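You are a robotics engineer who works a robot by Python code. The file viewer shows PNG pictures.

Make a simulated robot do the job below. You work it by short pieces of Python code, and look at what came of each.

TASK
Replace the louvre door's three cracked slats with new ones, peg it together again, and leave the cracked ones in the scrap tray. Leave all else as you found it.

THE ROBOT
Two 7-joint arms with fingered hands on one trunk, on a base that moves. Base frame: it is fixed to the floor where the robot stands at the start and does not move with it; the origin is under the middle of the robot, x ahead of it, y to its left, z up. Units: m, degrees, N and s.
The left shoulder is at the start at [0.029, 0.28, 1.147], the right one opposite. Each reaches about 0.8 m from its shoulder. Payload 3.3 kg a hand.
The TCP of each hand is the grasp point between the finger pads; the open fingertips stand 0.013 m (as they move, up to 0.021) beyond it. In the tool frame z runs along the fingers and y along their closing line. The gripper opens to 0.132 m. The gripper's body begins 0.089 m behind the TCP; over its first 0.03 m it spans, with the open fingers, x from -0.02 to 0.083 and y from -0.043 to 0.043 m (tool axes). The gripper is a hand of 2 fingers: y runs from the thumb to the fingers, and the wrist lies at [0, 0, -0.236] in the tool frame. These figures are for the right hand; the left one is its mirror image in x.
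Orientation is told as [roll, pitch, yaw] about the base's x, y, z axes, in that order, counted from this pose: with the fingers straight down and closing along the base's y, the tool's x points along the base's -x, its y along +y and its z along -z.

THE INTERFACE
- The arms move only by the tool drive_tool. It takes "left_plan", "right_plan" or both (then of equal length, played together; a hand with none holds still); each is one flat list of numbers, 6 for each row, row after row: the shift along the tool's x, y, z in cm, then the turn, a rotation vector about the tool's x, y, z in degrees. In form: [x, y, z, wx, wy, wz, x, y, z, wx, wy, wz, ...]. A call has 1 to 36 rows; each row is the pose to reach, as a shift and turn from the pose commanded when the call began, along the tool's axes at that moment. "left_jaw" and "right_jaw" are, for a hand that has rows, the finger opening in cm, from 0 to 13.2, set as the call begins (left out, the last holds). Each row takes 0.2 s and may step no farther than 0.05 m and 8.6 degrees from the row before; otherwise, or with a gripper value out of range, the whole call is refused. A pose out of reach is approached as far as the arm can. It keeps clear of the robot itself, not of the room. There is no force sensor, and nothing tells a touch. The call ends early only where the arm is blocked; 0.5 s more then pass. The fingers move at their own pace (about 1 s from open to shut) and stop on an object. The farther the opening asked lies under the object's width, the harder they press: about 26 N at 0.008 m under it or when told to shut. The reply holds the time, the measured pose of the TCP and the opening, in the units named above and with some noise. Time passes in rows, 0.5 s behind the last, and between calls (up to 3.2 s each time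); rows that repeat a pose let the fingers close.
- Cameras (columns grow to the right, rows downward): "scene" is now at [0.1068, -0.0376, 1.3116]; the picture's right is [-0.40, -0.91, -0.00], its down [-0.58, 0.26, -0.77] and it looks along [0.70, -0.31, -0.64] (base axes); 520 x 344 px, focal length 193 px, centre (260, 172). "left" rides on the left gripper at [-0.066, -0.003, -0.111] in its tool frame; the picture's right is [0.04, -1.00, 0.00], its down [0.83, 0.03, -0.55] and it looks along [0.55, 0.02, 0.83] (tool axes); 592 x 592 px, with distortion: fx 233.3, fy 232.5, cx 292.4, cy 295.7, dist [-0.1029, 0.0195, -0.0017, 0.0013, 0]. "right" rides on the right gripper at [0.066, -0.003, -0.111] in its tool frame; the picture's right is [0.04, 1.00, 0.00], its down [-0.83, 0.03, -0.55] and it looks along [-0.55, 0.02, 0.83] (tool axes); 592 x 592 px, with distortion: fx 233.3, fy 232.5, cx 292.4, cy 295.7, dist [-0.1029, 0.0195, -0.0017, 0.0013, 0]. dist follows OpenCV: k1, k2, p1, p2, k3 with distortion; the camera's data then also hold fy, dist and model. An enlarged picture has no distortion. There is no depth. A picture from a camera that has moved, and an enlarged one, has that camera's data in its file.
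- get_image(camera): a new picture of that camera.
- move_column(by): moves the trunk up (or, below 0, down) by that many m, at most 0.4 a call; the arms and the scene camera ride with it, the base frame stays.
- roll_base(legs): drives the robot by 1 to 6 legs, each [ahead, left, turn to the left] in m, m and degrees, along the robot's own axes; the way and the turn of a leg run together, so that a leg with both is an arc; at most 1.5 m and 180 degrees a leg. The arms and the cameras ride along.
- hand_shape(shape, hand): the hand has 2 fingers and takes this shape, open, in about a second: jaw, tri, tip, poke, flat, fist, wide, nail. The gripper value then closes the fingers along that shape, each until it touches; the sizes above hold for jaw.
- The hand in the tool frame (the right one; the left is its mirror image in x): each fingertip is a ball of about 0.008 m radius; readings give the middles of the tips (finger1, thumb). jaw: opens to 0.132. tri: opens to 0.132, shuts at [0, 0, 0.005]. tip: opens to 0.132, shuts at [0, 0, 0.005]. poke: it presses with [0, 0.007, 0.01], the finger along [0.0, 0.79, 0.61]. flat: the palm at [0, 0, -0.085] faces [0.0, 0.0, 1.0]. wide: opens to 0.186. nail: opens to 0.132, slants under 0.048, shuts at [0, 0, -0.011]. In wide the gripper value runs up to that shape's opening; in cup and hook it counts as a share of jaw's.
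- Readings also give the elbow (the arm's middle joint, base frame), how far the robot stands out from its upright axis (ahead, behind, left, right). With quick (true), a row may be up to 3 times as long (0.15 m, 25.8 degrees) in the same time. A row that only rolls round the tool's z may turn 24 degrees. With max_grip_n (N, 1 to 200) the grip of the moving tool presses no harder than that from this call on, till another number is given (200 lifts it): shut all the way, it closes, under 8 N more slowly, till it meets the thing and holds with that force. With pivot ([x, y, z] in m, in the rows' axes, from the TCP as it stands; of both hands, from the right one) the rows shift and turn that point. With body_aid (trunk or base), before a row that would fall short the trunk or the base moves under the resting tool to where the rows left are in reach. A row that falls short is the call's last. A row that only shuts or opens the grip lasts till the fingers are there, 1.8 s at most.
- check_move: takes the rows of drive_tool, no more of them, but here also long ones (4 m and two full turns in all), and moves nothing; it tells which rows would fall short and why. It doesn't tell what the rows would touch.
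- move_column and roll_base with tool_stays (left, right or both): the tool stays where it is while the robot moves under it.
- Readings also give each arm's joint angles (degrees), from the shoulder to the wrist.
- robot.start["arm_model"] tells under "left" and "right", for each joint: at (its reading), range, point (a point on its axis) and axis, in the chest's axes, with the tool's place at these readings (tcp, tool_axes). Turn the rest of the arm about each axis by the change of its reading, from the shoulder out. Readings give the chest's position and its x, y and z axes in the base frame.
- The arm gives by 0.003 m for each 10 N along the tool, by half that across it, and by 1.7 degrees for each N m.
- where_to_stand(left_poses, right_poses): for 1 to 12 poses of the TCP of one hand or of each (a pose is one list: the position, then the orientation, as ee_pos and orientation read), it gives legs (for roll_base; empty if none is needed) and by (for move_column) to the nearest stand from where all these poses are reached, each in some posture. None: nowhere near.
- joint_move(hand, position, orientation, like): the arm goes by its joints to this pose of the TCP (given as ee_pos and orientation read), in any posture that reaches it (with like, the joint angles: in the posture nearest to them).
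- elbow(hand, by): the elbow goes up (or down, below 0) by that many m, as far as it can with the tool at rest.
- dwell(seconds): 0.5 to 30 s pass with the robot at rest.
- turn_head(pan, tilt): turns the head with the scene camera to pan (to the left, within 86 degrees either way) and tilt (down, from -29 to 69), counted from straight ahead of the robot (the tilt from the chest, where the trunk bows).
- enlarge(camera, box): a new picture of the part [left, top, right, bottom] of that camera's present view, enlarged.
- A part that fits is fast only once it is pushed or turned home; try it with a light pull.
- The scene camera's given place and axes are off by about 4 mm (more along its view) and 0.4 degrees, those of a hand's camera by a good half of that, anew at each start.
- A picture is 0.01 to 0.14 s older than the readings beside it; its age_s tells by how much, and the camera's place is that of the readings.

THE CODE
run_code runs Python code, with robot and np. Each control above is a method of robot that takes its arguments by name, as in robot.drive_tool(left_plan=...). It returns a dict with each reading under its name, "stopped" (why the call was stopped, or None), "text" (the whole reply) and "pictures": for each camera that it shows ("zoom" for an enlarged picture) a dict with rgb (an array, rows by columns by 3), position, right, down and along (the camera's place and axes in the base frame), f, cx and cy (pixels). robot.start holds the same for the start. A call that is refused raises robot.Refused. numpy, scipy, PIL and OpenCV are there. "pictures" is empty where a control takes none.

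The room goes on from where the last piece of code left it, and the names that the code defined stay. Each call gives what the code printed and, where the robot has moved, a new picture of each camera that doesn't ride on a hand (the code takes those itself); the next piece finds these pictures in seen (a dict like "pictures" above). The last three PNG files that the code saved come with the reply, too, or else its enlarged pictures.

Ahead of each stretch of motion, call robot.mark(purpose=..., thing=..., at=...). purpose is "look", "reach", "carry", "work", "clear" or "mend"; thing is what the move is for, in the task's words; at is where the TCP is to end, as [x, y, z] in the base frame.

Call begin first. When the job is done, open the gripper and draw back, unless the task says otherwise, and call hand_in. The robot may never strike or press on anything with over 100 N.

Request:
begin()

```text
The code runs in /workdir/runs/start0.
clock: 0.0
left_ee_pos: [0.3468, 0.0198, 1.1069]
left_orientation: [0.1, 0.0, 0.1]
left_grip_width: 0.1319
left_shape: jaw
left_fingertips: [[0.0003, 0.0738, 0.0041], [-0.0008, -0.0753, 0.0047]]
left_joint angles: [148.0, -13.1, -112.3, 69.7, -79.4, 62.6, -102.6]
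left_elbow: [0.1927, 0.1893, 1.3713]
right_ee_pos: [0.3978, -0.4145, 1.059]
right_orientation: [-0.1, 0.2, 0.0]
right_grip_width: 0.1318
right_shape: jaw
right_fingertips: [[0.0007, 0.0742, 0.0046], [0.0, -0.0742, 0.0057]]
right_joint angles: [-28.2, 146.3, 31.9, 85.4, -79.7, 46.7, 30.9]
right_elbow: [0.1787, -0.4273, 1.3479]
trunk travel left (down, up): [-0.428, 0.332]
robot x, y, heading: [-0.0016, 0.0022, -0.1]
stands out: [0.446, 0.28, 0.341, 0.506]
chest position: [0.0124, -0.0005, 1.1464]
chest axes: [[0.999, 0.0001, -0.0441], [0.0, 1.0, 0.0019], [0.0441, -0.0019, 0.999]]
head pan, tilt: [-23.9, 39.4]
at 0 s; pictures: scene
```

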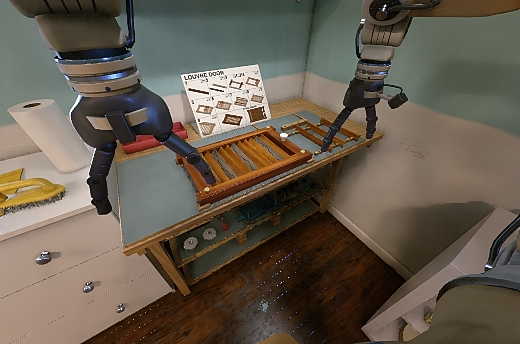

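```python
import numpy as np, cv2
from PIL import Image
print(robot.start.keys())
print(robot.start['arm_model'])
r=robot.enlarge(camera='scene', box=[170,55,280,140])
Image.fromarray(r['pictures']['zoom']['rgb']).save('a.png')
print({k:v for k,v in r['pictures']['zoom'].items() if k!='rgb'}, r['pictures']['zoom']['rgb'].shape)
r=robot.enlarge(camera='scene', box=[170,110,320,215])
Image.fromarray(r['pictures']['zoom']['rgb']).save('b.png')
r=robot.enlarge(camera='scene', box=[260,95,390,180])
Image.fromarray(r['pictures']['zoom']['rgb']).save('c.png')
```

```text
dict_keys(['stopped', 'text', 'clock', 'left_ee_pos', 'left_orientation', 'left_grip_width', 'left_shape', 'left_fingertips', 'left_joint angles', 'left_elbow', 'right_ee_pos', 'right_orientation', 'right_grip_width', 'right_shape', 'right_fingertips', 'right_joint angles', 'right_elbow', 'trunk travel left (down, up)', 'robot x, y, heading', 'stands out', 'chest position', 'chest axes', 'head pan, tilt', 'pictures', 'arm_model'])
{'left': {'at': [148.01, -13.07, -112.26, 69.71, -79.45, 62.58, -102.57], 'range': [[-66.0, 170.0], [-23.0, 147.0], [-147.0, 147.0], [2.0, 144.0], [-84.0, 84.0], [-115.0, 115.0], [-172.0, 172.0]], 'point': [[0.016, 0.2163, 0.0004], [0.016, 0.2823, 0.0003], [0.0609, 0.2627, 0.0727], [0.1715, 0.1914, 0.2309], [0.2575, 0.0113, 0.2436], [0.3203, 0.0249, 0.2139], [0.3228, 0.0248, 0.159]], 'axis': [[-0.0001, -1.0, 0.0019], [-0.8499, 0.001, 0.5269], [-0.5132, 0.2247, -0.8283], [0.8318, 0.3681, -0.4155], [-0.408, -0.1021, -0.9073], [-0.2177, 0.9759, -0.0119], [-0.0462, 0.0019, 0.9989]], 'slides': [False, False, False, False, False, False, False], 'tcp': [0.3312, 0.0245, -0.0222], 'tool_axes': [[-0.9989, -0.0004, -0.0462], [-0.0003, 1.0, -0.0019], [0.0462, -0.0019, -0.9989]]}, 'right': {'at':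 [-28.21, 146.34, 31.88, 85.36, -79.72, 46.67, 30.91], 'range': [[-66.0, 170.0], [-23.0, 147.0], [-147.0, 147.0], [2.0, 144.0], [-84.0, 84.0], [-115.0, 115.0], [-172.0, 172.0]], 'point': [[0.016, -0.212, 0.0012], [0.016, -0.2781, 0.0013], [0.0501, -0.3264, 0.0656], [0.1549, -0.4267, 0.2116], [0.3453, -0.3654, 0.2167], [0.3739, -0.4098, 0.1695], [0.3765, -0.41, 0.1146]], 'axis': [[-0.0001, -1.0, 0.0019], [-0.8829, 0.0009, 0.4696], [0.3909, -0.5529, 0.7359], [-0.2451, 0.7081, 0.6622], [0.3177, -0.5867, 0.7449], [0.8575, 0.5131, 0.0383], [0.0466, -0.0032, -0.9989]], 'slides': [False, False, False, False, False, False, False], 'tcp': [0.3849, -0.4106, -0.0666], 'tool_axes': [[-0.9989, 0.0008, -0.0466], [0.001, 1.0, -0.0032], [0.0466, -0.0032, -0.9989]]}}
{'position': array([ 0.1068, -0.0376,  1.3116]), 'right': array([-4.044e-01, -9.146e-01, -3.000e-04]), 'down': array([-0.5834,  0.2582, -0.7701]), 'along': array([ 0.7044, -0.3113, -0.638 ]), 'f': 780.1, 'cx': 401.6, 'cy': 473.5, 'age_s': 0.048} (344, 520, 3)
at 0 s; pictures: a.png, b.png, c.png
```

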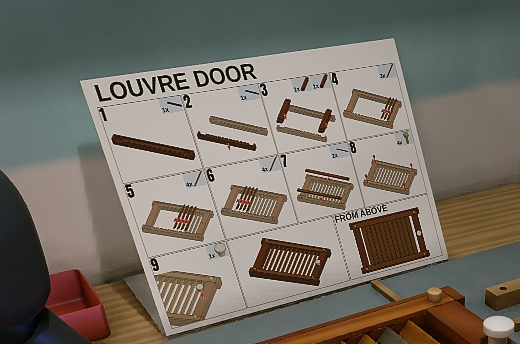

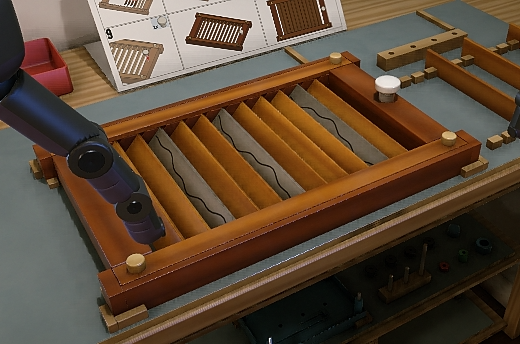

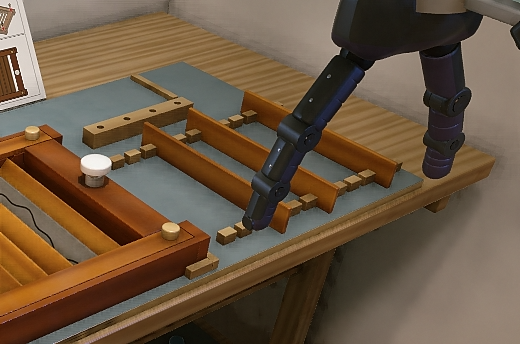

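```python
def save(r,name,cam='zoom',scale=1):
    im=Image.fromarray(r['pictures'][cam]['rgb'])
    if scale!=1: im=im.resize((int(im.width*scale),int(im.height*scale)),Image.LANCZOS)
    im.save(name)
r=robot.enlarge(camera='scene', box=[180,65,240,105]); save(r,'a.png',scale=2)
r=robot.enlarge(camera='scene', box=[215,60,275,100]); save(r,'b.png',scale=2)
r=robot.enlarge(camera='scene', box=[190,90,275,140]); save(r,'c.png',scale=2)
```

```text
at 0 s; pictures: a.png, b.png, c.png
```

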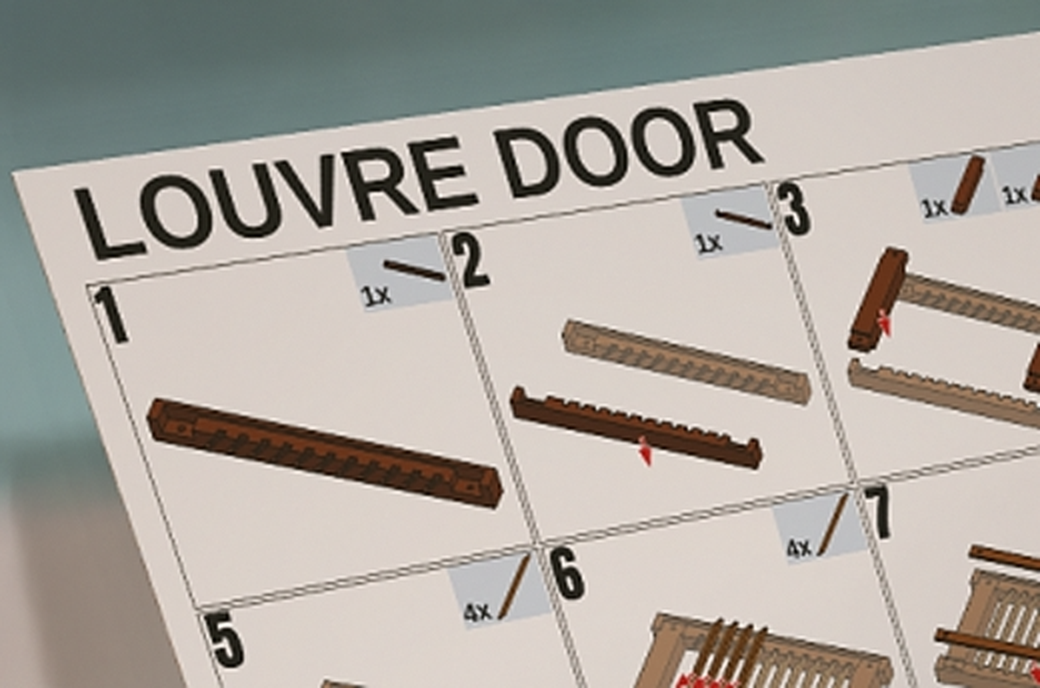

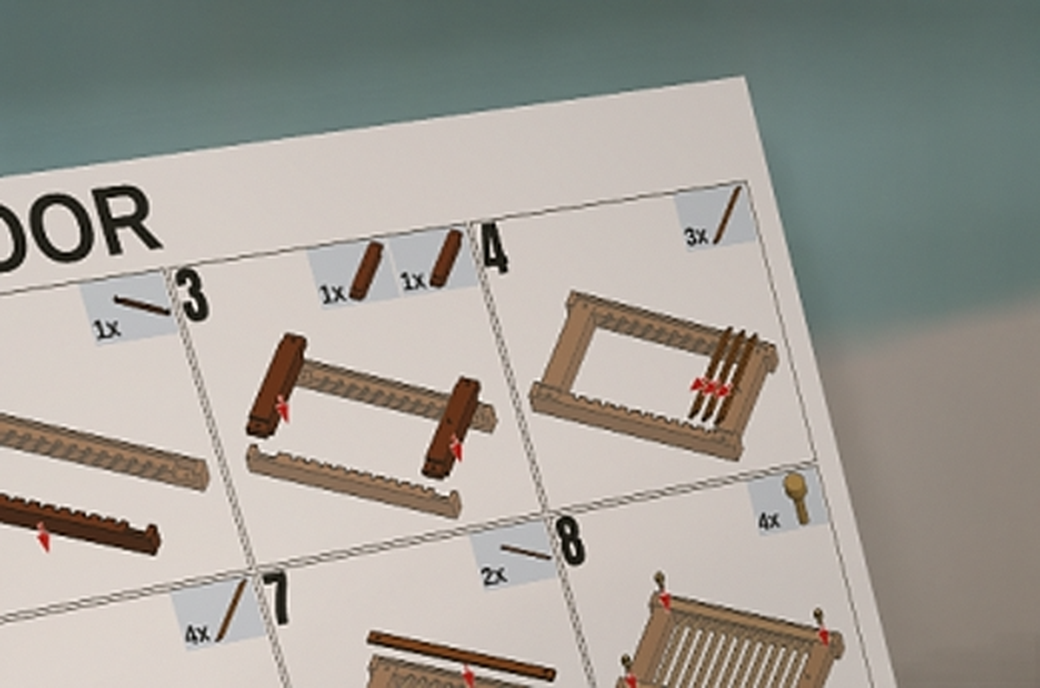

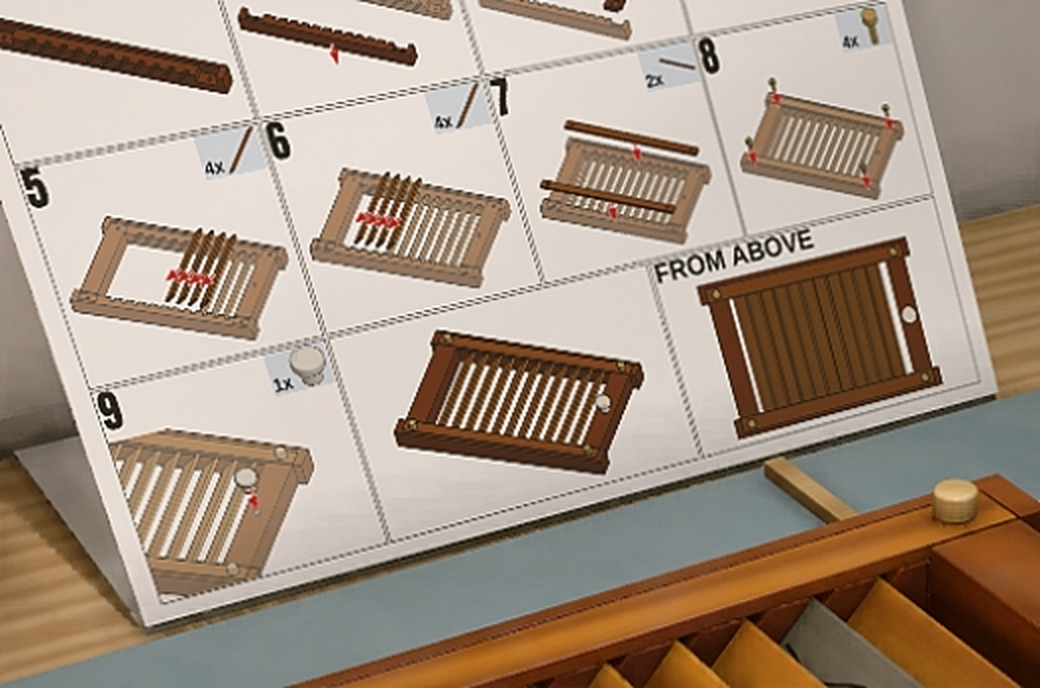

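```python
r=robot.get_image(camera='left'); save(r,'a.png','left',1.5); L0=r['pictures']['left']
print({k:v for k,v in L0.items() if k!='rgb'})
r=robot.get_image(camera='right'); save(r,'b.png','right',1.5); R0=r['pictures']['right']
print({k:v for k,v in R0.items() if k!='rgb'})
r=robot.get_image(camera='scene'); save(r,'c.png','scene',2); S0=r['pictures']['scene']
print({k:v for k,v in S0.items() if k!='rgb'})
```

```text
{'position': array([0.4128, 0.018 , 1.2188]), 'right': array([-4.080e-02, -9.992e-01, -8.000e-04]), 'down': array([-0.8321,  0.0334,  0.5535]), 'along': array([-0.5531,  0.0233, -0.8329]), 'f': 233.3, 'cx': 292.4, 'cy': 295.7, 'fy': 232.5, 'dist': array([-0.1029,  0.0195, -0.0017,  0.0013,  0.    ]), 'model': 'radial', 'age_s': 0.017}
{'position': array([ 0.3305, -0.4166,  1.172 ]), 'right': array([-3.970e-02,  9.992e-01,  9.000e-04]), 'down': array([0.8333, 0.0325, 0.5518]), 'along': array([ 0.5513,  0.0226, -0.834 ]), 'f': 233.3, 'cx': 292.4, 'cy': 295.7, 'fy': 232.5, 'dist': array([-0.1029,  0.0195, -0.0017,  0.0013,  0.    ]), 'model': 'radial', 'age_s': 0.039}
{'position': array([ 0.1068, -0.0376,  1.3116]), 'right': array([-4.044e-01, -9.146e-01, -3.000e-04]), 'down': array([-0.5834,  0.2582, -0.7701]), 'along': array([ 0.7044, -0.3113, -0.638 ]), 'f': 192.7, 'cx': 260.0, 'cy': 172.0, 'age_s': 0.048}
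at 0 s; pictures: a.png, b.png, c.png
```

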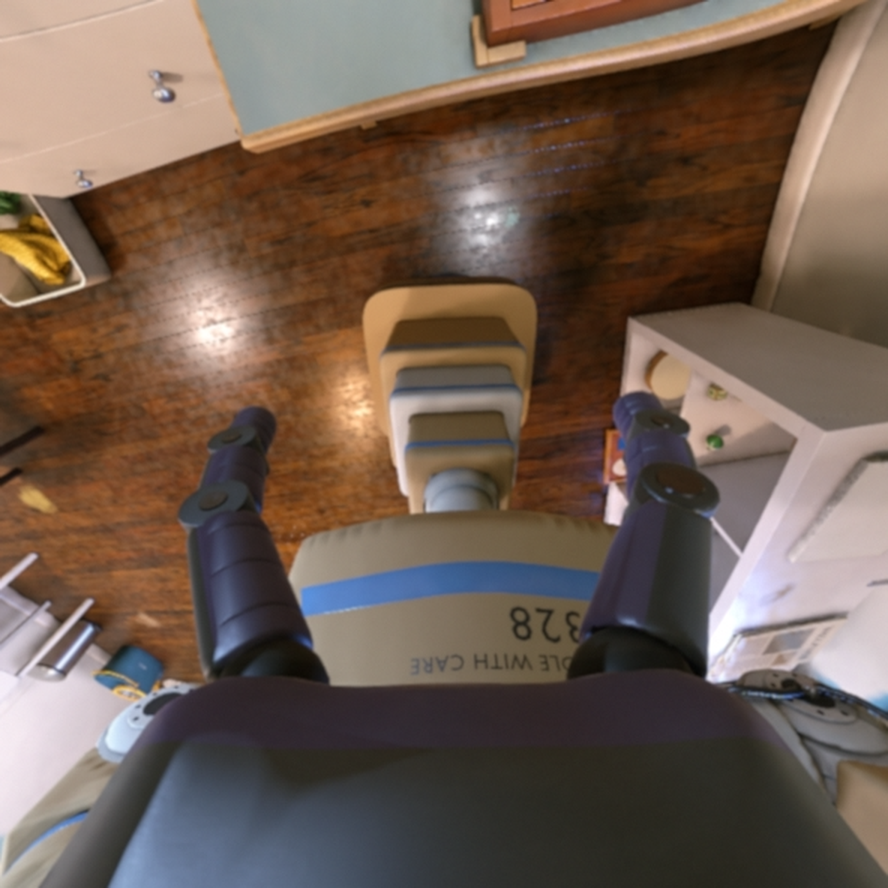

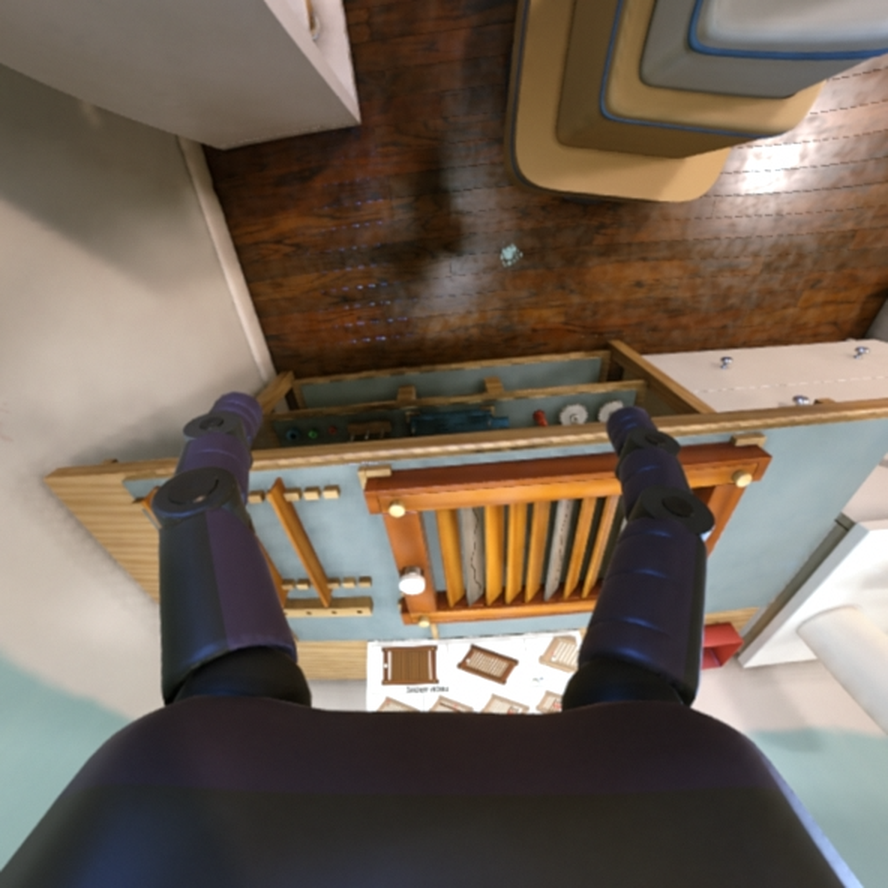

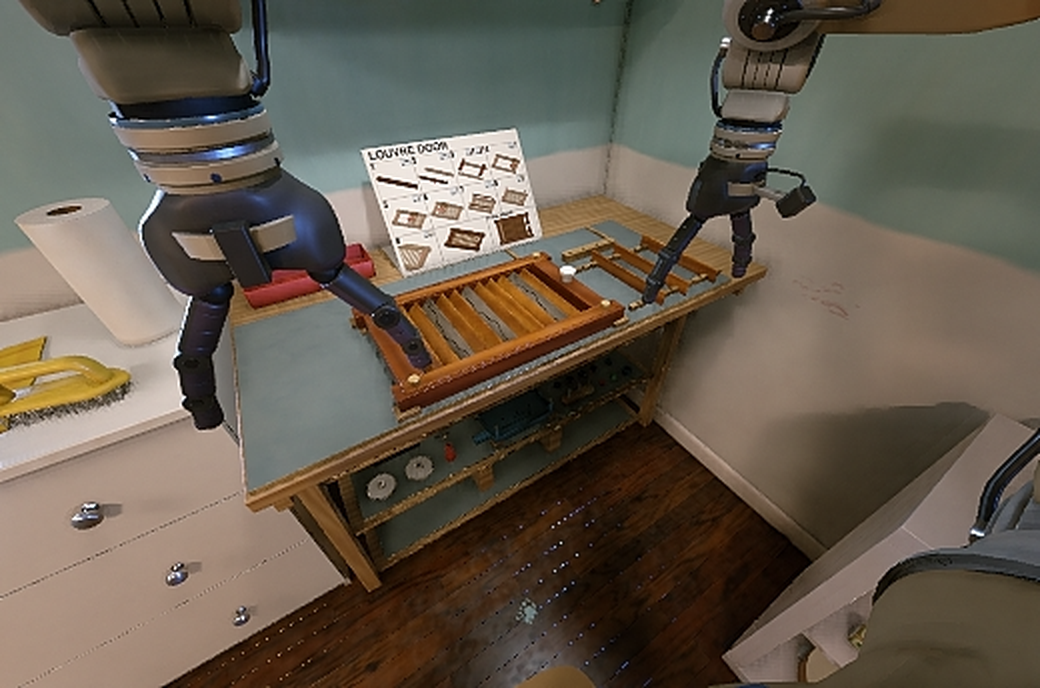

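```python
def meta(p): return {k:v for k,v in p.items() if k!='rgb'}
Z={}
for nm,box in [('a',[230,290,370,430]),('b',[380,270,520,410]),('c',[80,300,260,440])]:
    r=robot.enlarge(camera='right', box=box); Z[nm]=r['pictures']['zoom']; save(r,nm+'.png',scale=1.5); print(meta(Z[nm]),Z[nm]['rgb'].shape)
```

```text
{'position': array([ 0.3305, -0.4166,  1.172 ]), 'right': array([-3.970e-02,  9.992e-01,  9.000e-04]), 'down': array([0.8333, 0.0325, 0.5518]), 'along': array([ 0.5513,  0.0226, -0.834 ]), 'f': 937.5, 'cx': 264.1, 'cy': 22.9, 'age_s': 0.039} (592, 592, 3)
{'position': array([ 0.3305, -0.4166,  1.172 ]), 'right': array([-3.970e-02,  9.992e-01,  9.000e-04]), 'down': array([0.8333, 0.0325, 0.5518]), 'along': array([ 0.5513,  0.0226, -0.834 ]), 'f': 830.5, 'cx': -316.3, 'cy': 115.0, 'age_s': 0.039} (592, 592, 3)
{'position': array([ 0.3305, -0.4166,  1.172 ]), 'right': array([-3.970e-02,  9.992e-01,  9.000e-04]), 'down': array([0.8333, 0.0325, 0.5518]), 'along': array([ 0.5513,  0.0226, -0.834 ]), 'f': 660.6, 'cx': 683.8, 'cy': 56.2, 'age_s': 0.039} (592, 592, 3)
at 0 s; pictures: a.png, b.png, c.png
```

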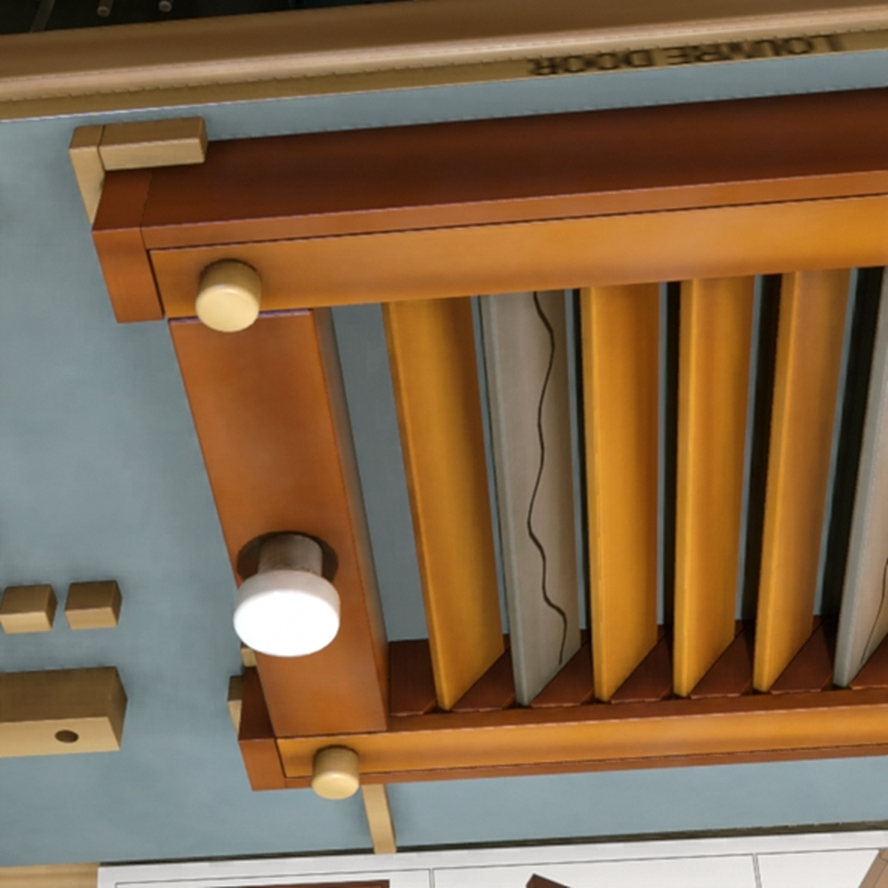

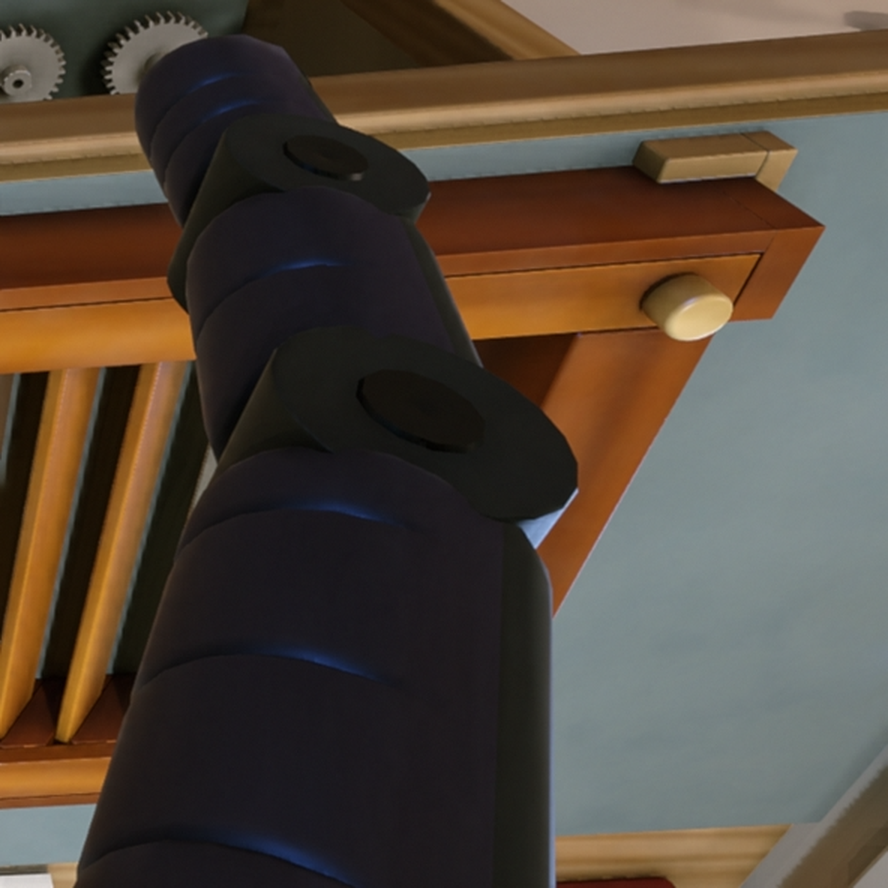

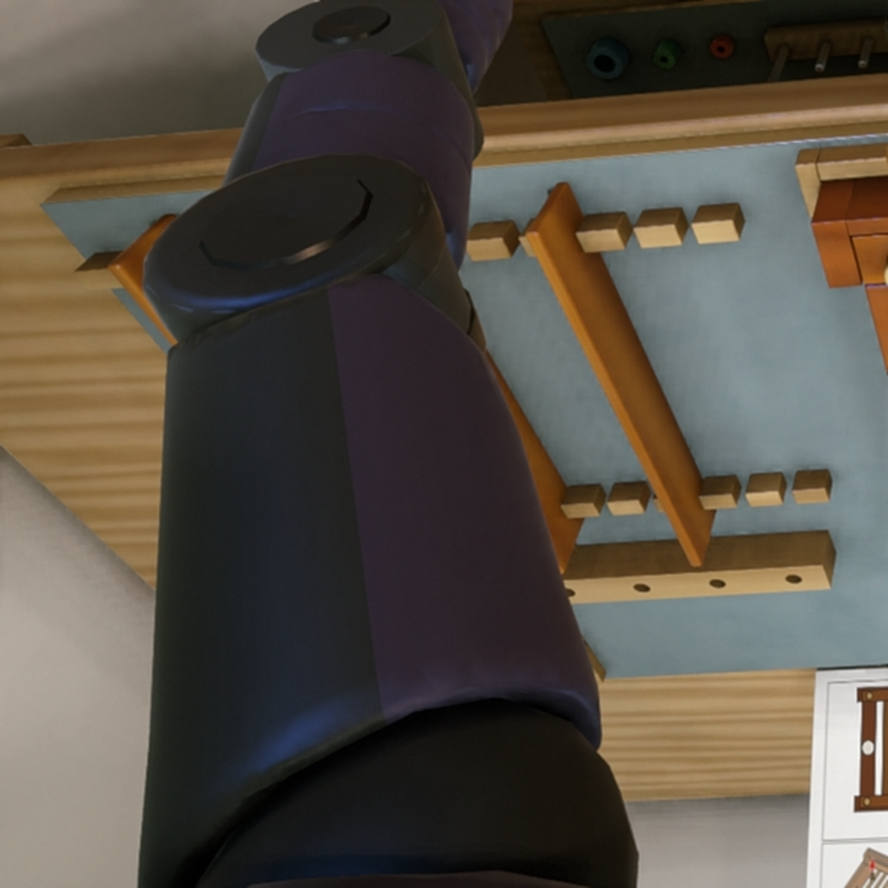

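```python
def ray(p,u,v):
    if p.get('dist') is not None and 'dist' in p:
        K=np.array([[p['f'],0,p['cx']],[0,p.get('fy',p['f']),p['cy']],[0,0,1]])
        x,y=cv2.undistortPointsIter(np.array([[[u,v]]],float),K,np.array(p['dist'],float),None,None,(3,50,1e-9))[0,0]
    else:
        x=(u-p['cx'])/p['f']; y=(v-p['cy'])/p['f']
    d=np.array(p['along'])+x*np.array(p['right'])+y*np.array(p['down'])
    return np.array(p['position'],float), d/np.linalg.norm(d)
def proj(p,X):
    X=np.atleast_2d(X)-np.array(p['position'])
    z=X@np.array(p['along']); x=X@np.array(p['right'])/z; y=X@np.array(p['down'])/z
    if 'dist' in p and p['dist'] is not None:
        k1,k2,p1,p2,k3=p['dist']; r2=x*x+y*y; s=1+k1*r2+k2*r2*r2+k3*r2**3
        xd=x*s+2*p1*x*y+p2*(r2+2*x*x); yd=y*s+p1*(r2+2*y*y)+2*p2*x*y
        return np.c_[p['f']*xd+p['cx'],p.get('fy',p['f'])*yd+p['cy']]
    return np.c_[p['f']*x+p['cx'],p['f']*y+p['cy']]
def onz(p,u,v,z):
    o,d=ray(p,u,v); return o+d*(z-o[2])/d[2]
def tri(*obs):
    A=np.zeros((3,3));b=np.zeros(3);rs=[]
    for p,u,v in obs:
        o,d=ray(p,u,v); M=np.eye(3)-np.outer(d,d); A+=M; b+=M@o; rs.append((o,M))
    X=np.linalg.solve(A,b)
    return X,[round(float(np.linalg.norm(M@(X-o))),4) for o,M in rs]
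def scaled(p,s):
    q=dict(p); q['f']=p['f']*s; q['cx']=(p['cx']+.5)*s-.5; q['cy']=(p['cy']+.5)*s-.5
    if 'fy' in p: q['fy']=p['fy']*s
    q['rgb']=np.array(Image.fromarray(p['rgb']).resize((int(round(p['rgb'].shape[1]*s)),int(round(p['rgb'].shape[0]*s))),Image.LANCZOS))
    return q
def zoom(cam,box,name,s=None):
    r=robot.enlarge(camera=cam,box=[int(round(b)) for b in box]); 
    if s is None: s=2 if cam=='scene' else 1.5
    q=scaled(r['pictures']['zoom'],s); Image.fromarray(q['rgb']).save(name); return q
np.set_printoptions(precision=4,suppress=True,linewidth=160)
Ra=scaled(Z['a'],1.5);Rb=scaled(Z['b'],1.5);Rc=scaled(Z['c'],1.5)
Sa=zoom('scene',[235,118,322,176],'a.png')
Sb=zoom('scene',[170,150,257,212],'b.png')
Sc=zoom('scene',[275,108,375,170],'c.png')
```

```text
at 0 s; pictures: a.png, b.png, c.png
```

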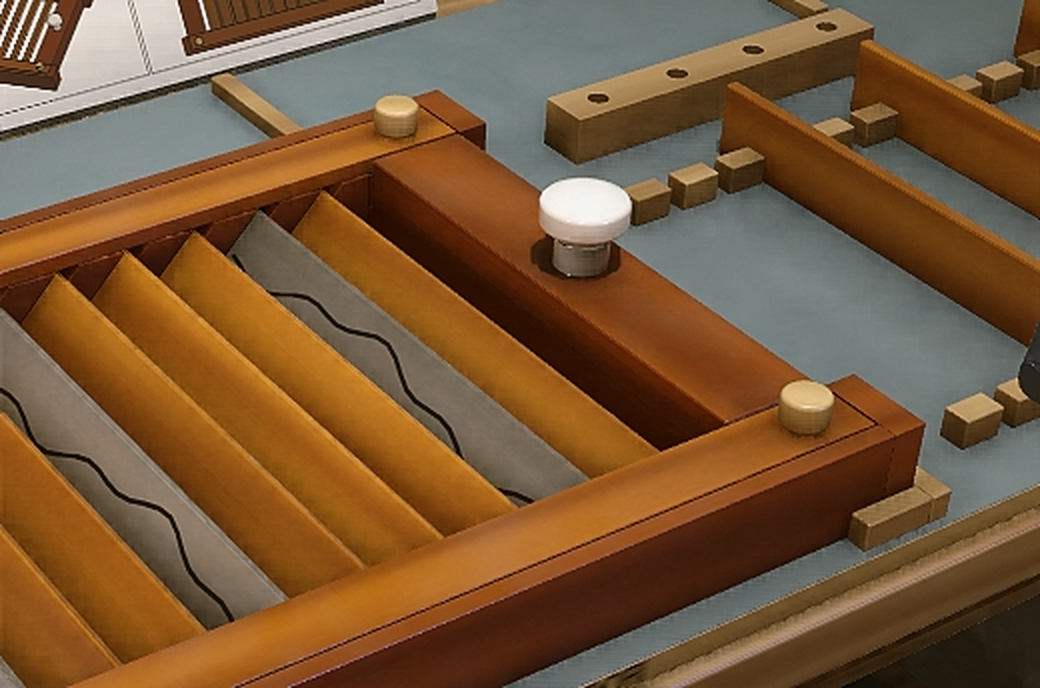

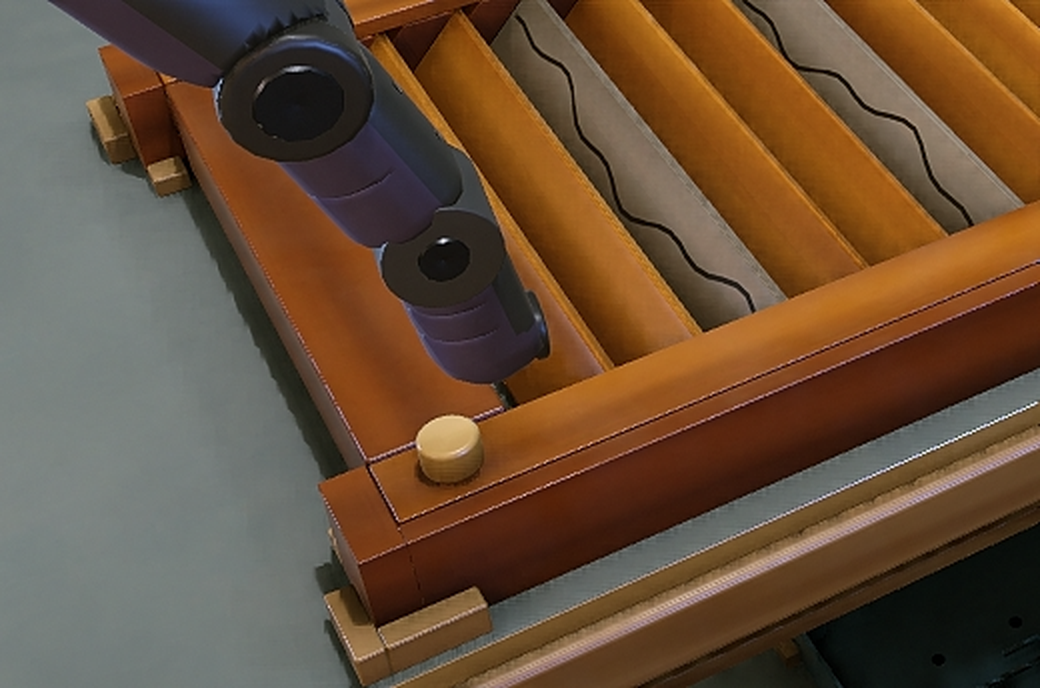

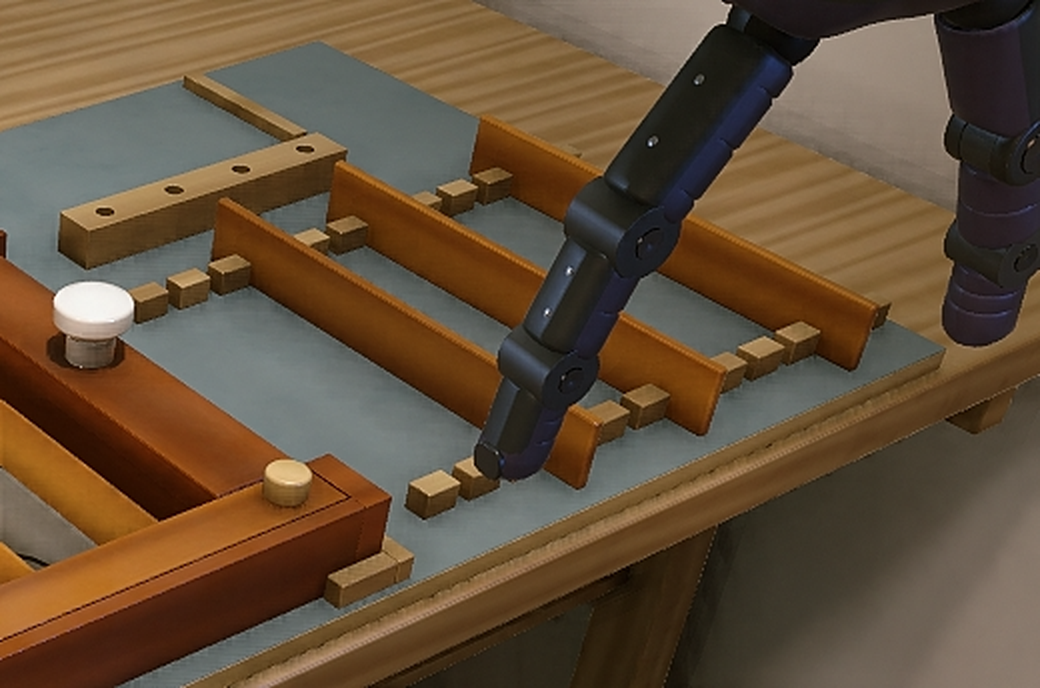

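```python
pts={
'peg NR':((Sa,807,394),(Ra,227,305)),
'peg FR':((Sa,396,103),(Ra,335,779)),
'peg NL':((Sb,449,436),(Rb,698,316)),
'knob':((Sa,585,199),(Ra,288,622)),
'NR outer top':((Sa,923,425),(Ra,93,231)),
'NR inner top':((Sa,853,375),(Ra,117,322)),
'NL outer top':((Sb,358,563),(Rb,824,226)),
'NL inner top':((Sb,320,485),(Rb,773,318)),
'FR outer top':((Sa,437,90),(Ra,252,789)),
'FR inner top':((Sa,485,124),(Ra,238,739)),
'strip NR outer':((Sa,880,423),(Ra,148,251)),
'strip NL outer':((Sb,399,522),(Rb,761,254)),
'hole1':((Sa,598,98),(Rc,794,579)),
'hole2':((Sa,677,73),(Rc,717,584)),
'hole3':((Sa,753,50),(Rc,642,588)),
'hole4':((Sa,826,27),(Rc,569,593)),
'slat1 far top':((Sc,224,199),(Rc,697,565)),
'slat1 near top':((Sc,596,424),(Rc,533,232)),
'slat1 near bot':((Sc,583,488),(Rc,568,184)),
'slat3 near top':((Sc,876,308),(Rc,114,266)),
'mat NR':((Sc,944,351),(Rc,41,205)),
'batten far':((Sa,222,76),(Ra,386,851)),
'jig NR':((Sc,336,589),(Ra,206,163)),
}
P={}
for k,o in pts.items():
    P[k],e=tri(*o); print(k,P[k],e)
```

```text
peg NR [ 0.6207 -0.4522  0.8844] [0.0053, 0.0053]
peg FR [ 0.8714 -0.4187  0.8827] [0.0049, 0.0049]
peg NL [ 0.5572 -0.06    0.8905] [0.003, 0.003]
knob [ 0.7464 -0.4351  0.8988] [0.0041, 0.0041]
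NR outer top [ 0.6056 -0.491   0.8712] [0.005, 0.005]
NR inner top [ 0.6418 -0.4871  0.8707] [0.0048, 0.0048]
NL outer top [ 0.5312 -0.0282  0.8793] [0.0029, 0.0029]
NL inner top [ 0.5649 -0.0236  0.8798] [0.0024, 0.0024]
FR outer top [ 0.9007 -0.4522  0.87  ] [0.0036, 0.0036]
FR inner top [ 0.8656 -0.457   0.8695] [0.0036, 0.0036]
strip NR outer [ 0.6094 -0.4753  0.8743] [0.0046, 0.0046]
strip NL outer [ 0.5416 -0.0411  0.8796] [0.0028, 0.0028]
hole1 [ 0.8957 -0.5292  0.853 ] [0.0039, 0.0039]
hole2 [ 0.9059 -0.5755  0.8512] [0.0039, 0.0039]
hole3 [ 0.915  -0.6215  0.8494] [0.004, 0.004]
hole4 [ 0.9227 -0.6662  0.8491] [0.0039, 0.0039]
slat1 far top [ 0.8648 -0.5778  0.8638] [0.0039, 0.0039]
slat1 near top [ 0.6233 -0.6093  0.8637] [0.0062, 0.0062]
slat1 near bot [ 0.615  -0.602   0.8403] [0.0051, 0.0051]
slat3 near top [ 0.6482 -0.7894  0.8652] [0.0068, 0.0068]
mat NR [ 0.6364 -0.8316  0.8407] [0.0073, 0.0073]
batten far [ 1.0024 -0.3947  0.8427] [0.0036, 0.0036]
jig NR [ 0.5955 -0.4619  0.8466] [0.0018, 0.0018]
at 0 s; pictures: none, as the robot has not moved
```

```python
A=zoom('right',[235,305,295,365],'a.png')
B=zoom('right',[255,375,330,440],'b.png')
C=zoom('scene',[188,178,228,210],'c.png')
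```

```text
at 0 s; pictures: a.png, b.png, c.png
```

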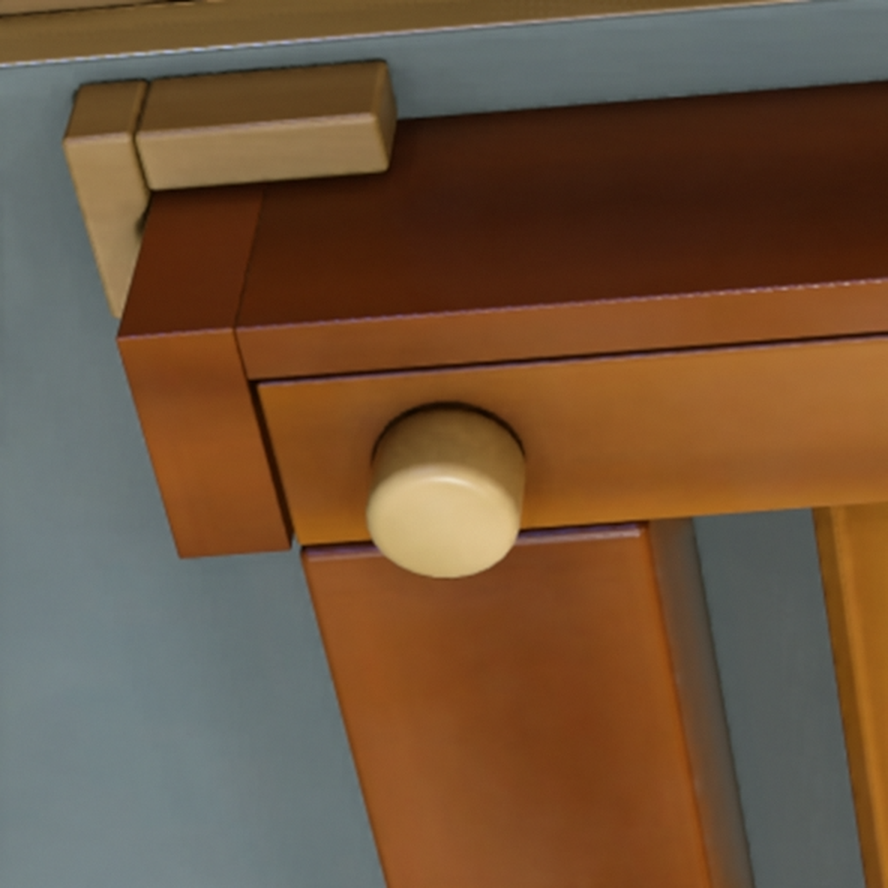

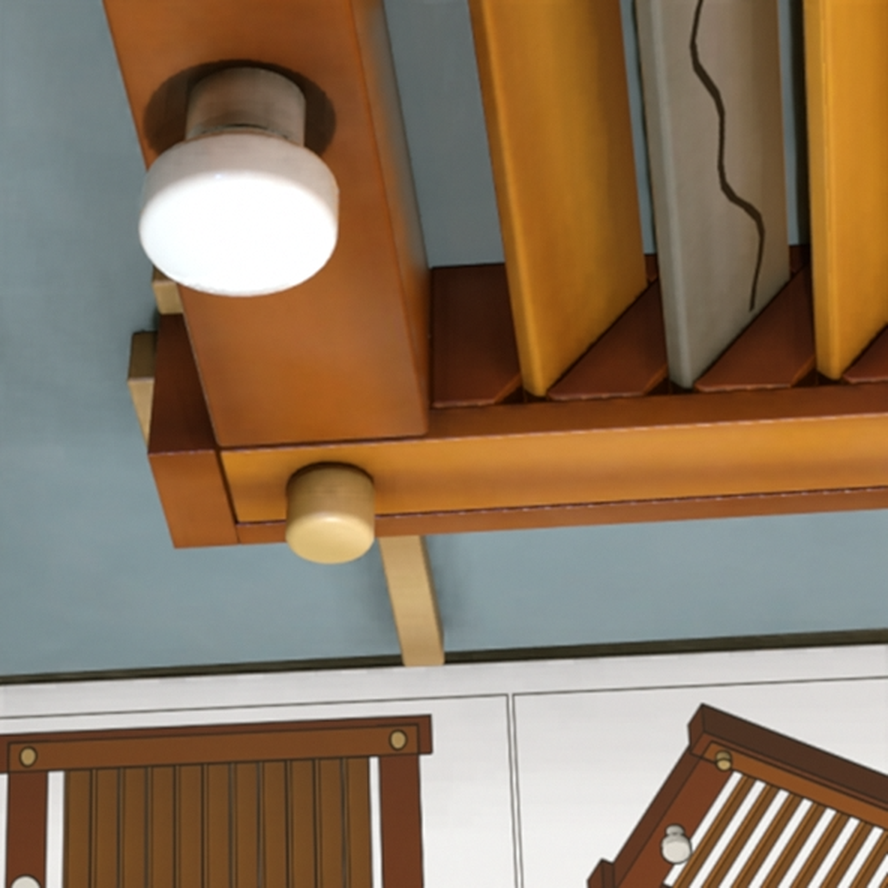

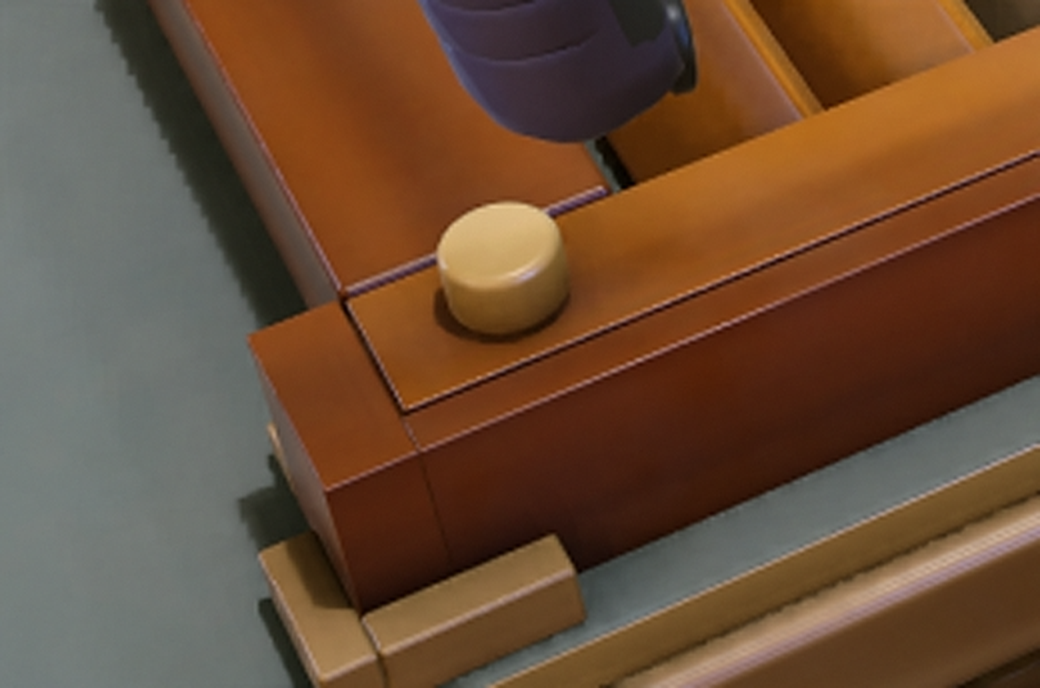

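```python
A=zoom('scene',[184,78,224,104],'a.png')
B=zoom('scene',[228,88,268,114],'b.png')
C=zoom('scene',[110,110,210,176],'c.png')
```

```text
at 0 s; pictures: a.png, b.png, c.png
```

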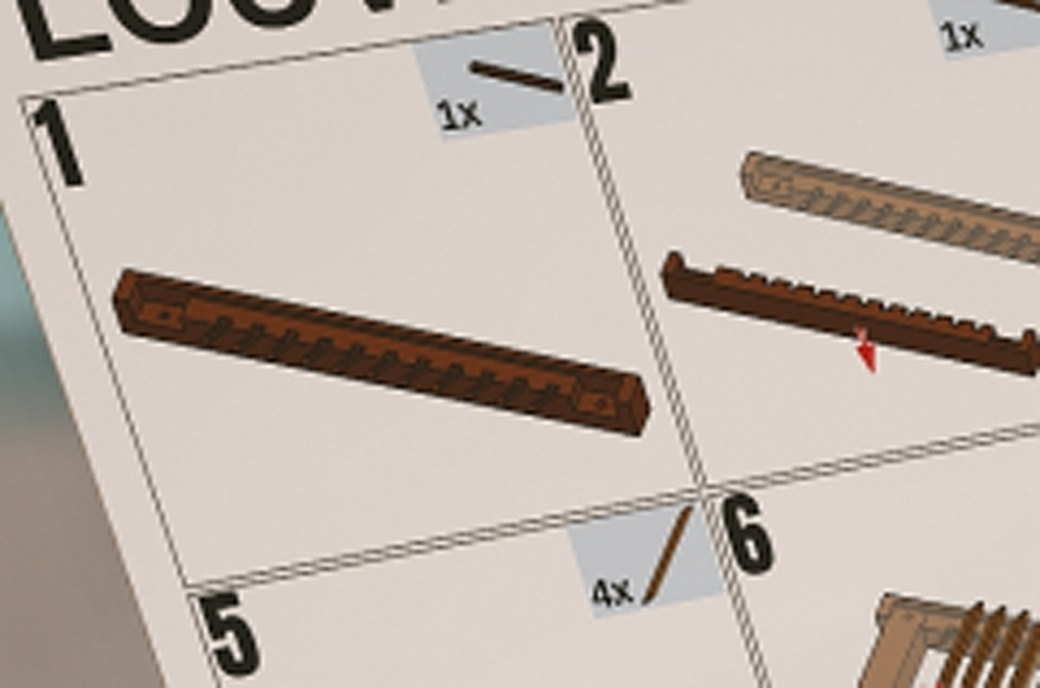

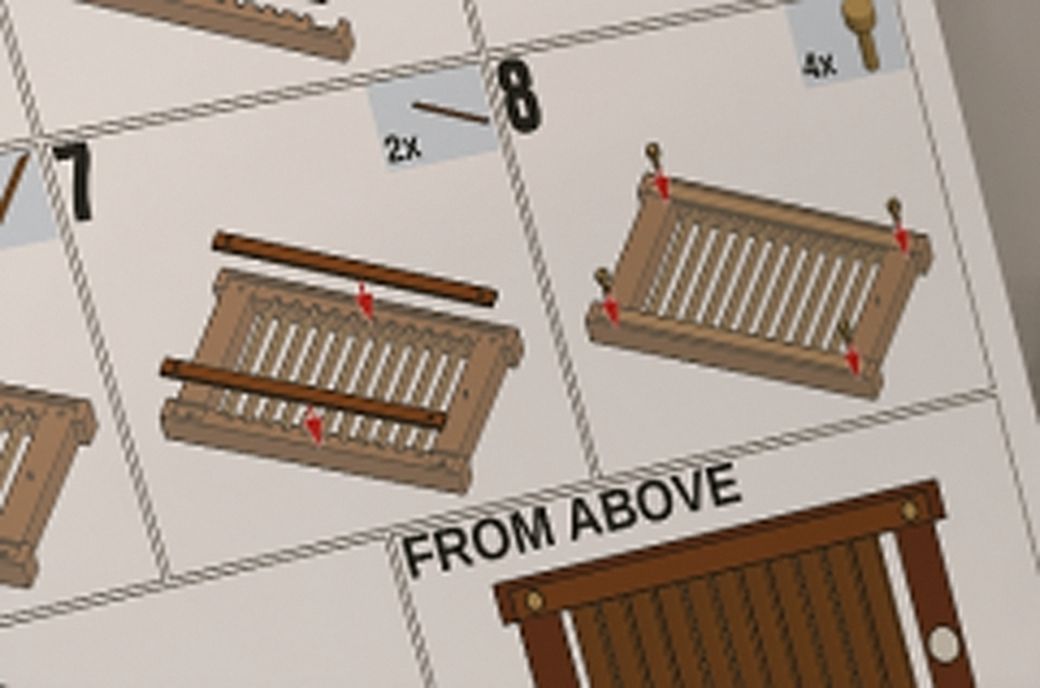

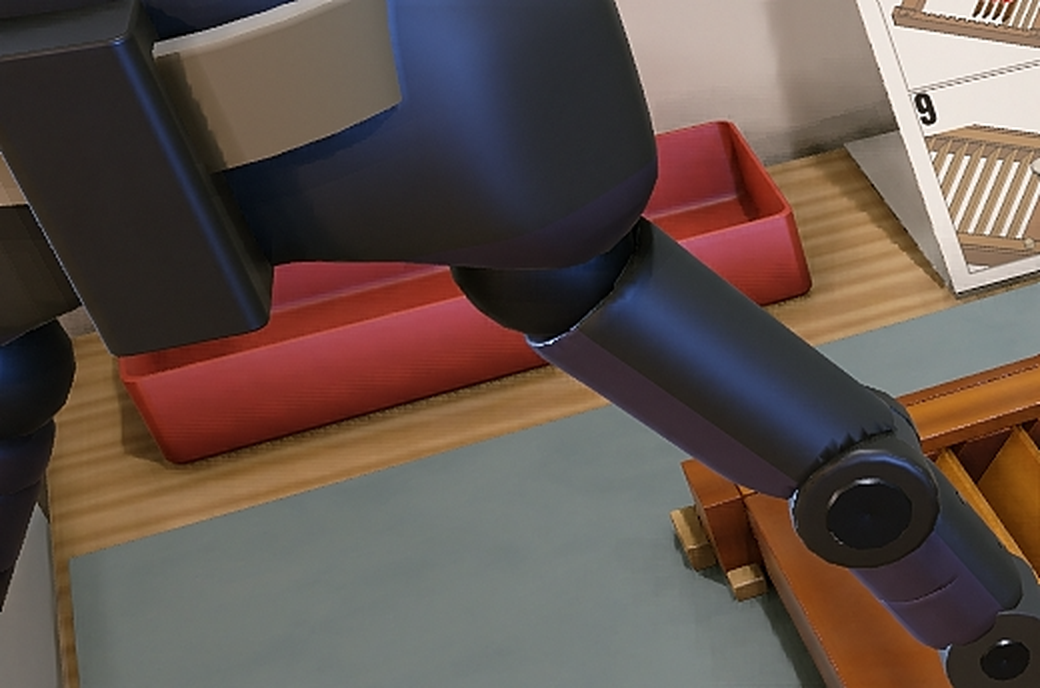

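```python
R15=scaled(R0,1.5);L15=scaled(L0,1.5);S2=scaled(S0,2)
for n,p,u,v in [('cab corner',R15,360,124),('cab wall',R15,215,148),('wall1',R15,277,375),('wall2',R15,200,145),('base FR',R15,515,190),('base FL',R15,712,200),
  ('cab L',L15,622,395),('wallS',S2,660,420),('wallS2',S2,815,562),('legL',S2,375,590),('legR',S2,645,425),('cabS',S2,725,660),('drawers',S2,345,585),('drawers2',S2,165,686),('baseL1',L15,365,288),('baseL2',L15,535,285),('shelf',S2,385,568)]:
    print(n,onz(p,u,v,0))
print('cab top',tri((L15,820,430),(S2,995,415)))
print('cab corner',tri((L15,630,317),(S2,725,660)))
for n,u,v in [('benchNL',246,502),('bench NR',768,268),('bench FR',605,196),('matFL',234,326),('tray NL bottom',250,307),('tray NR bottom',375,277),('sheetL',404,276),('sheetR',543,237)]:
    print(n,onz(S2,u,v,0.83))
```

```text
cab corner [ 0.1006 -0.6342  0.    ]
cab wall [ 0.1511 -1.0425  0.    ]
wall1 [ 0.8281 -0.9854  0.    ]
wall2 [ 0.1434 -1.084   0.    ]
base FR [ 0.2387 -0.2053  0.    ]
base FL [0.2125 0.3839 0.    ]
cab L [-0.1957 -0.6753  0.    ]
wallS [ 0.8445 -1.0214  0.    ]
wallS2 [ 0.1877 -1.0945  0.    ]
legL [0.671  0.1931 0.    ]
legR [ 0.8487 -0.9451  0.    ]
cabS [ 0.1194 -0.6427  0.    ]
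drawers [ 0.7219  0.2747 -0.    ]
drawers2 [0.6637 0.7186 0.    ]
baseL1 [0.229  0.2699 0.    ]
baseL2 [ 0.2165 -0.2878  0.    ]
shelf [0.7215 0.1559 0.    ]
cab top (array([ 0.1647, -0.5015,  0.9522]), [0.0893, 0.0893])
cab corner (array([ 0.1177, -0.6189,  0.0391]), [0.0053, 0.0053])
benchNL [0.488  0.1877 0.83  ]
bench NR [ 0.663  -0.9802  0.83  ]
bench FR [ 1.2927 -0.9001  0.83  ]
matFL [0.9349 0.2479 0.83  ]
tray NL bottom [1.0009 0.2238 0.83  ]
tray NR bottom [ 1.0252 -0.0484  0.83  ]
sheetL [ 1.0011 -0.1152  0.83  ]
sheetR [ 1.0667 -0.5346  0.83  ]
at 0 s; pictures: none, as the robot has not moved
```

```python
print(tri((R15,515,190),(L15,535,288)), tri((R15,712,200),(L15,367,290)))
print('col',tri((R15,558,143),(L15,522,345)), tri((R15,605,120),(L15,517,388)))
TH=np.radians(9.0); O=np.array([0.714,-0.24,0])
ea=np.array([np.cos(TH),np.sin(TH),0]); el=np.array([-np.sin(TH),np.cos(TH),0]); ez=np.array([0,0,1.])
def W(a,l,z): return O+a*ea+l*el+z*ez
def D(X): X=np.array(X)-O; return np.array([X@ea,X@el,X[2]])
for k in P: print(k,D(P[k]))
def pose(a,l,z,rpy=(0,0,9)): return [float(x) for x in W(a,l,z)]+list(rpy)
for nm,lp,rp in [('pegs',[pose(.127,.2,.885),pose(-.127,.2,.885)],[pose(.127,-.2,.885),pose(-.127,-.2,.885)]),
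   ('block',None,[pose(.135,-.31,.87),pose(.135,-.45,.87),pose(0,-.54,.86),pose(-.127,-.2,.885)]),
   ('tray',[pose(.3,.29,.88)],None),
   ('all',[pose(.127,.2,.885),pose(-.127,.2,.885)],[pose(.127,-.2,.885),pose(-.127,-.2,.885),pose(0,-.54,.86)])]:
    kw={}
    if lp: kw['left_poses']=lp
    if rp: kw['right_poses']=rp
    r=robot.where_to_stand(**kw); print(nm,r['text'])
```

```text
(array([ 0.2476, -0.2397,  0.1994]), [0.0069, 0.0069]) (array([0.2482, 0.2174, 0.2398]), [0.0116, 0.0116])
col (array([ 0.1554, -0.1871,  0.3475]), [0.0274, 0.0274]) (array([ 0.1329, -0.153 ,  0.5123]), [0.0468, 0.0468])
peg NR [-0.1253 -0.1949  0.8844]
peg FR [ 0.1275 -0.2012  0.8827]
peg NL [-0.1267  0.2023  0.8905]
knob [ 0.0015 -0.1978  0.8988]
NR outer top [-0.1463 -0.2309  0.8712]
NR inner top [-0.11   -0.2328  0.8707]
NL outer top [-0.1474  0.2378  0.8793]
NL inner top [-0.1134  0.237   0.8798]
FR outer top [ 0.1512 -0.2388  0.87  ]
FR inner top [ 0.1158 -0.238   0.8695]
strip NR outer [-0.1401 -0.216   0.8743]
strip NL outer [-0.1392  0.2234  0.8796]
hole1 [ 0.1342 -0.314   0.853 ]
hole2 [ 0.137  -0.3614  0.8512]
hole3 [ 0.1389 -0.4082  0.8494]
hole4 [ 0.1395 -0.4536  0.8491]
slat1 far top [ 0.0961 -0.3573  0.8638]
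slat1 near top [-0.1474 -0.3505  0.8637]
slat1 near bot [-0.1545 -0.3421  0.8403]
slat3 near top [-0.1509 -0.5324  0.8652]
mat NR [-0.1692 -0.5722  0.8407]
batten far [ 0.2607 -0.1979  0.8427]
jig NR [-0.1518 -0.2006  0.8466]
pegs legs: [[0.375, -0.15, 0.0]]
by: 0.1
block legs: [[0.375, -0.375, 0.0], [0.0, 0.0, 15.0]]
by: 0.0
tray legs: [[0.375, 0.0, 0.0], [0.0, 0.0, -30.0]]
by: 0.0
all legs: [[0.375, -0.375, 0.0], [0.0, 0.0, 15.0]]
by: 0.0
at 0 s; pictures: scene
```

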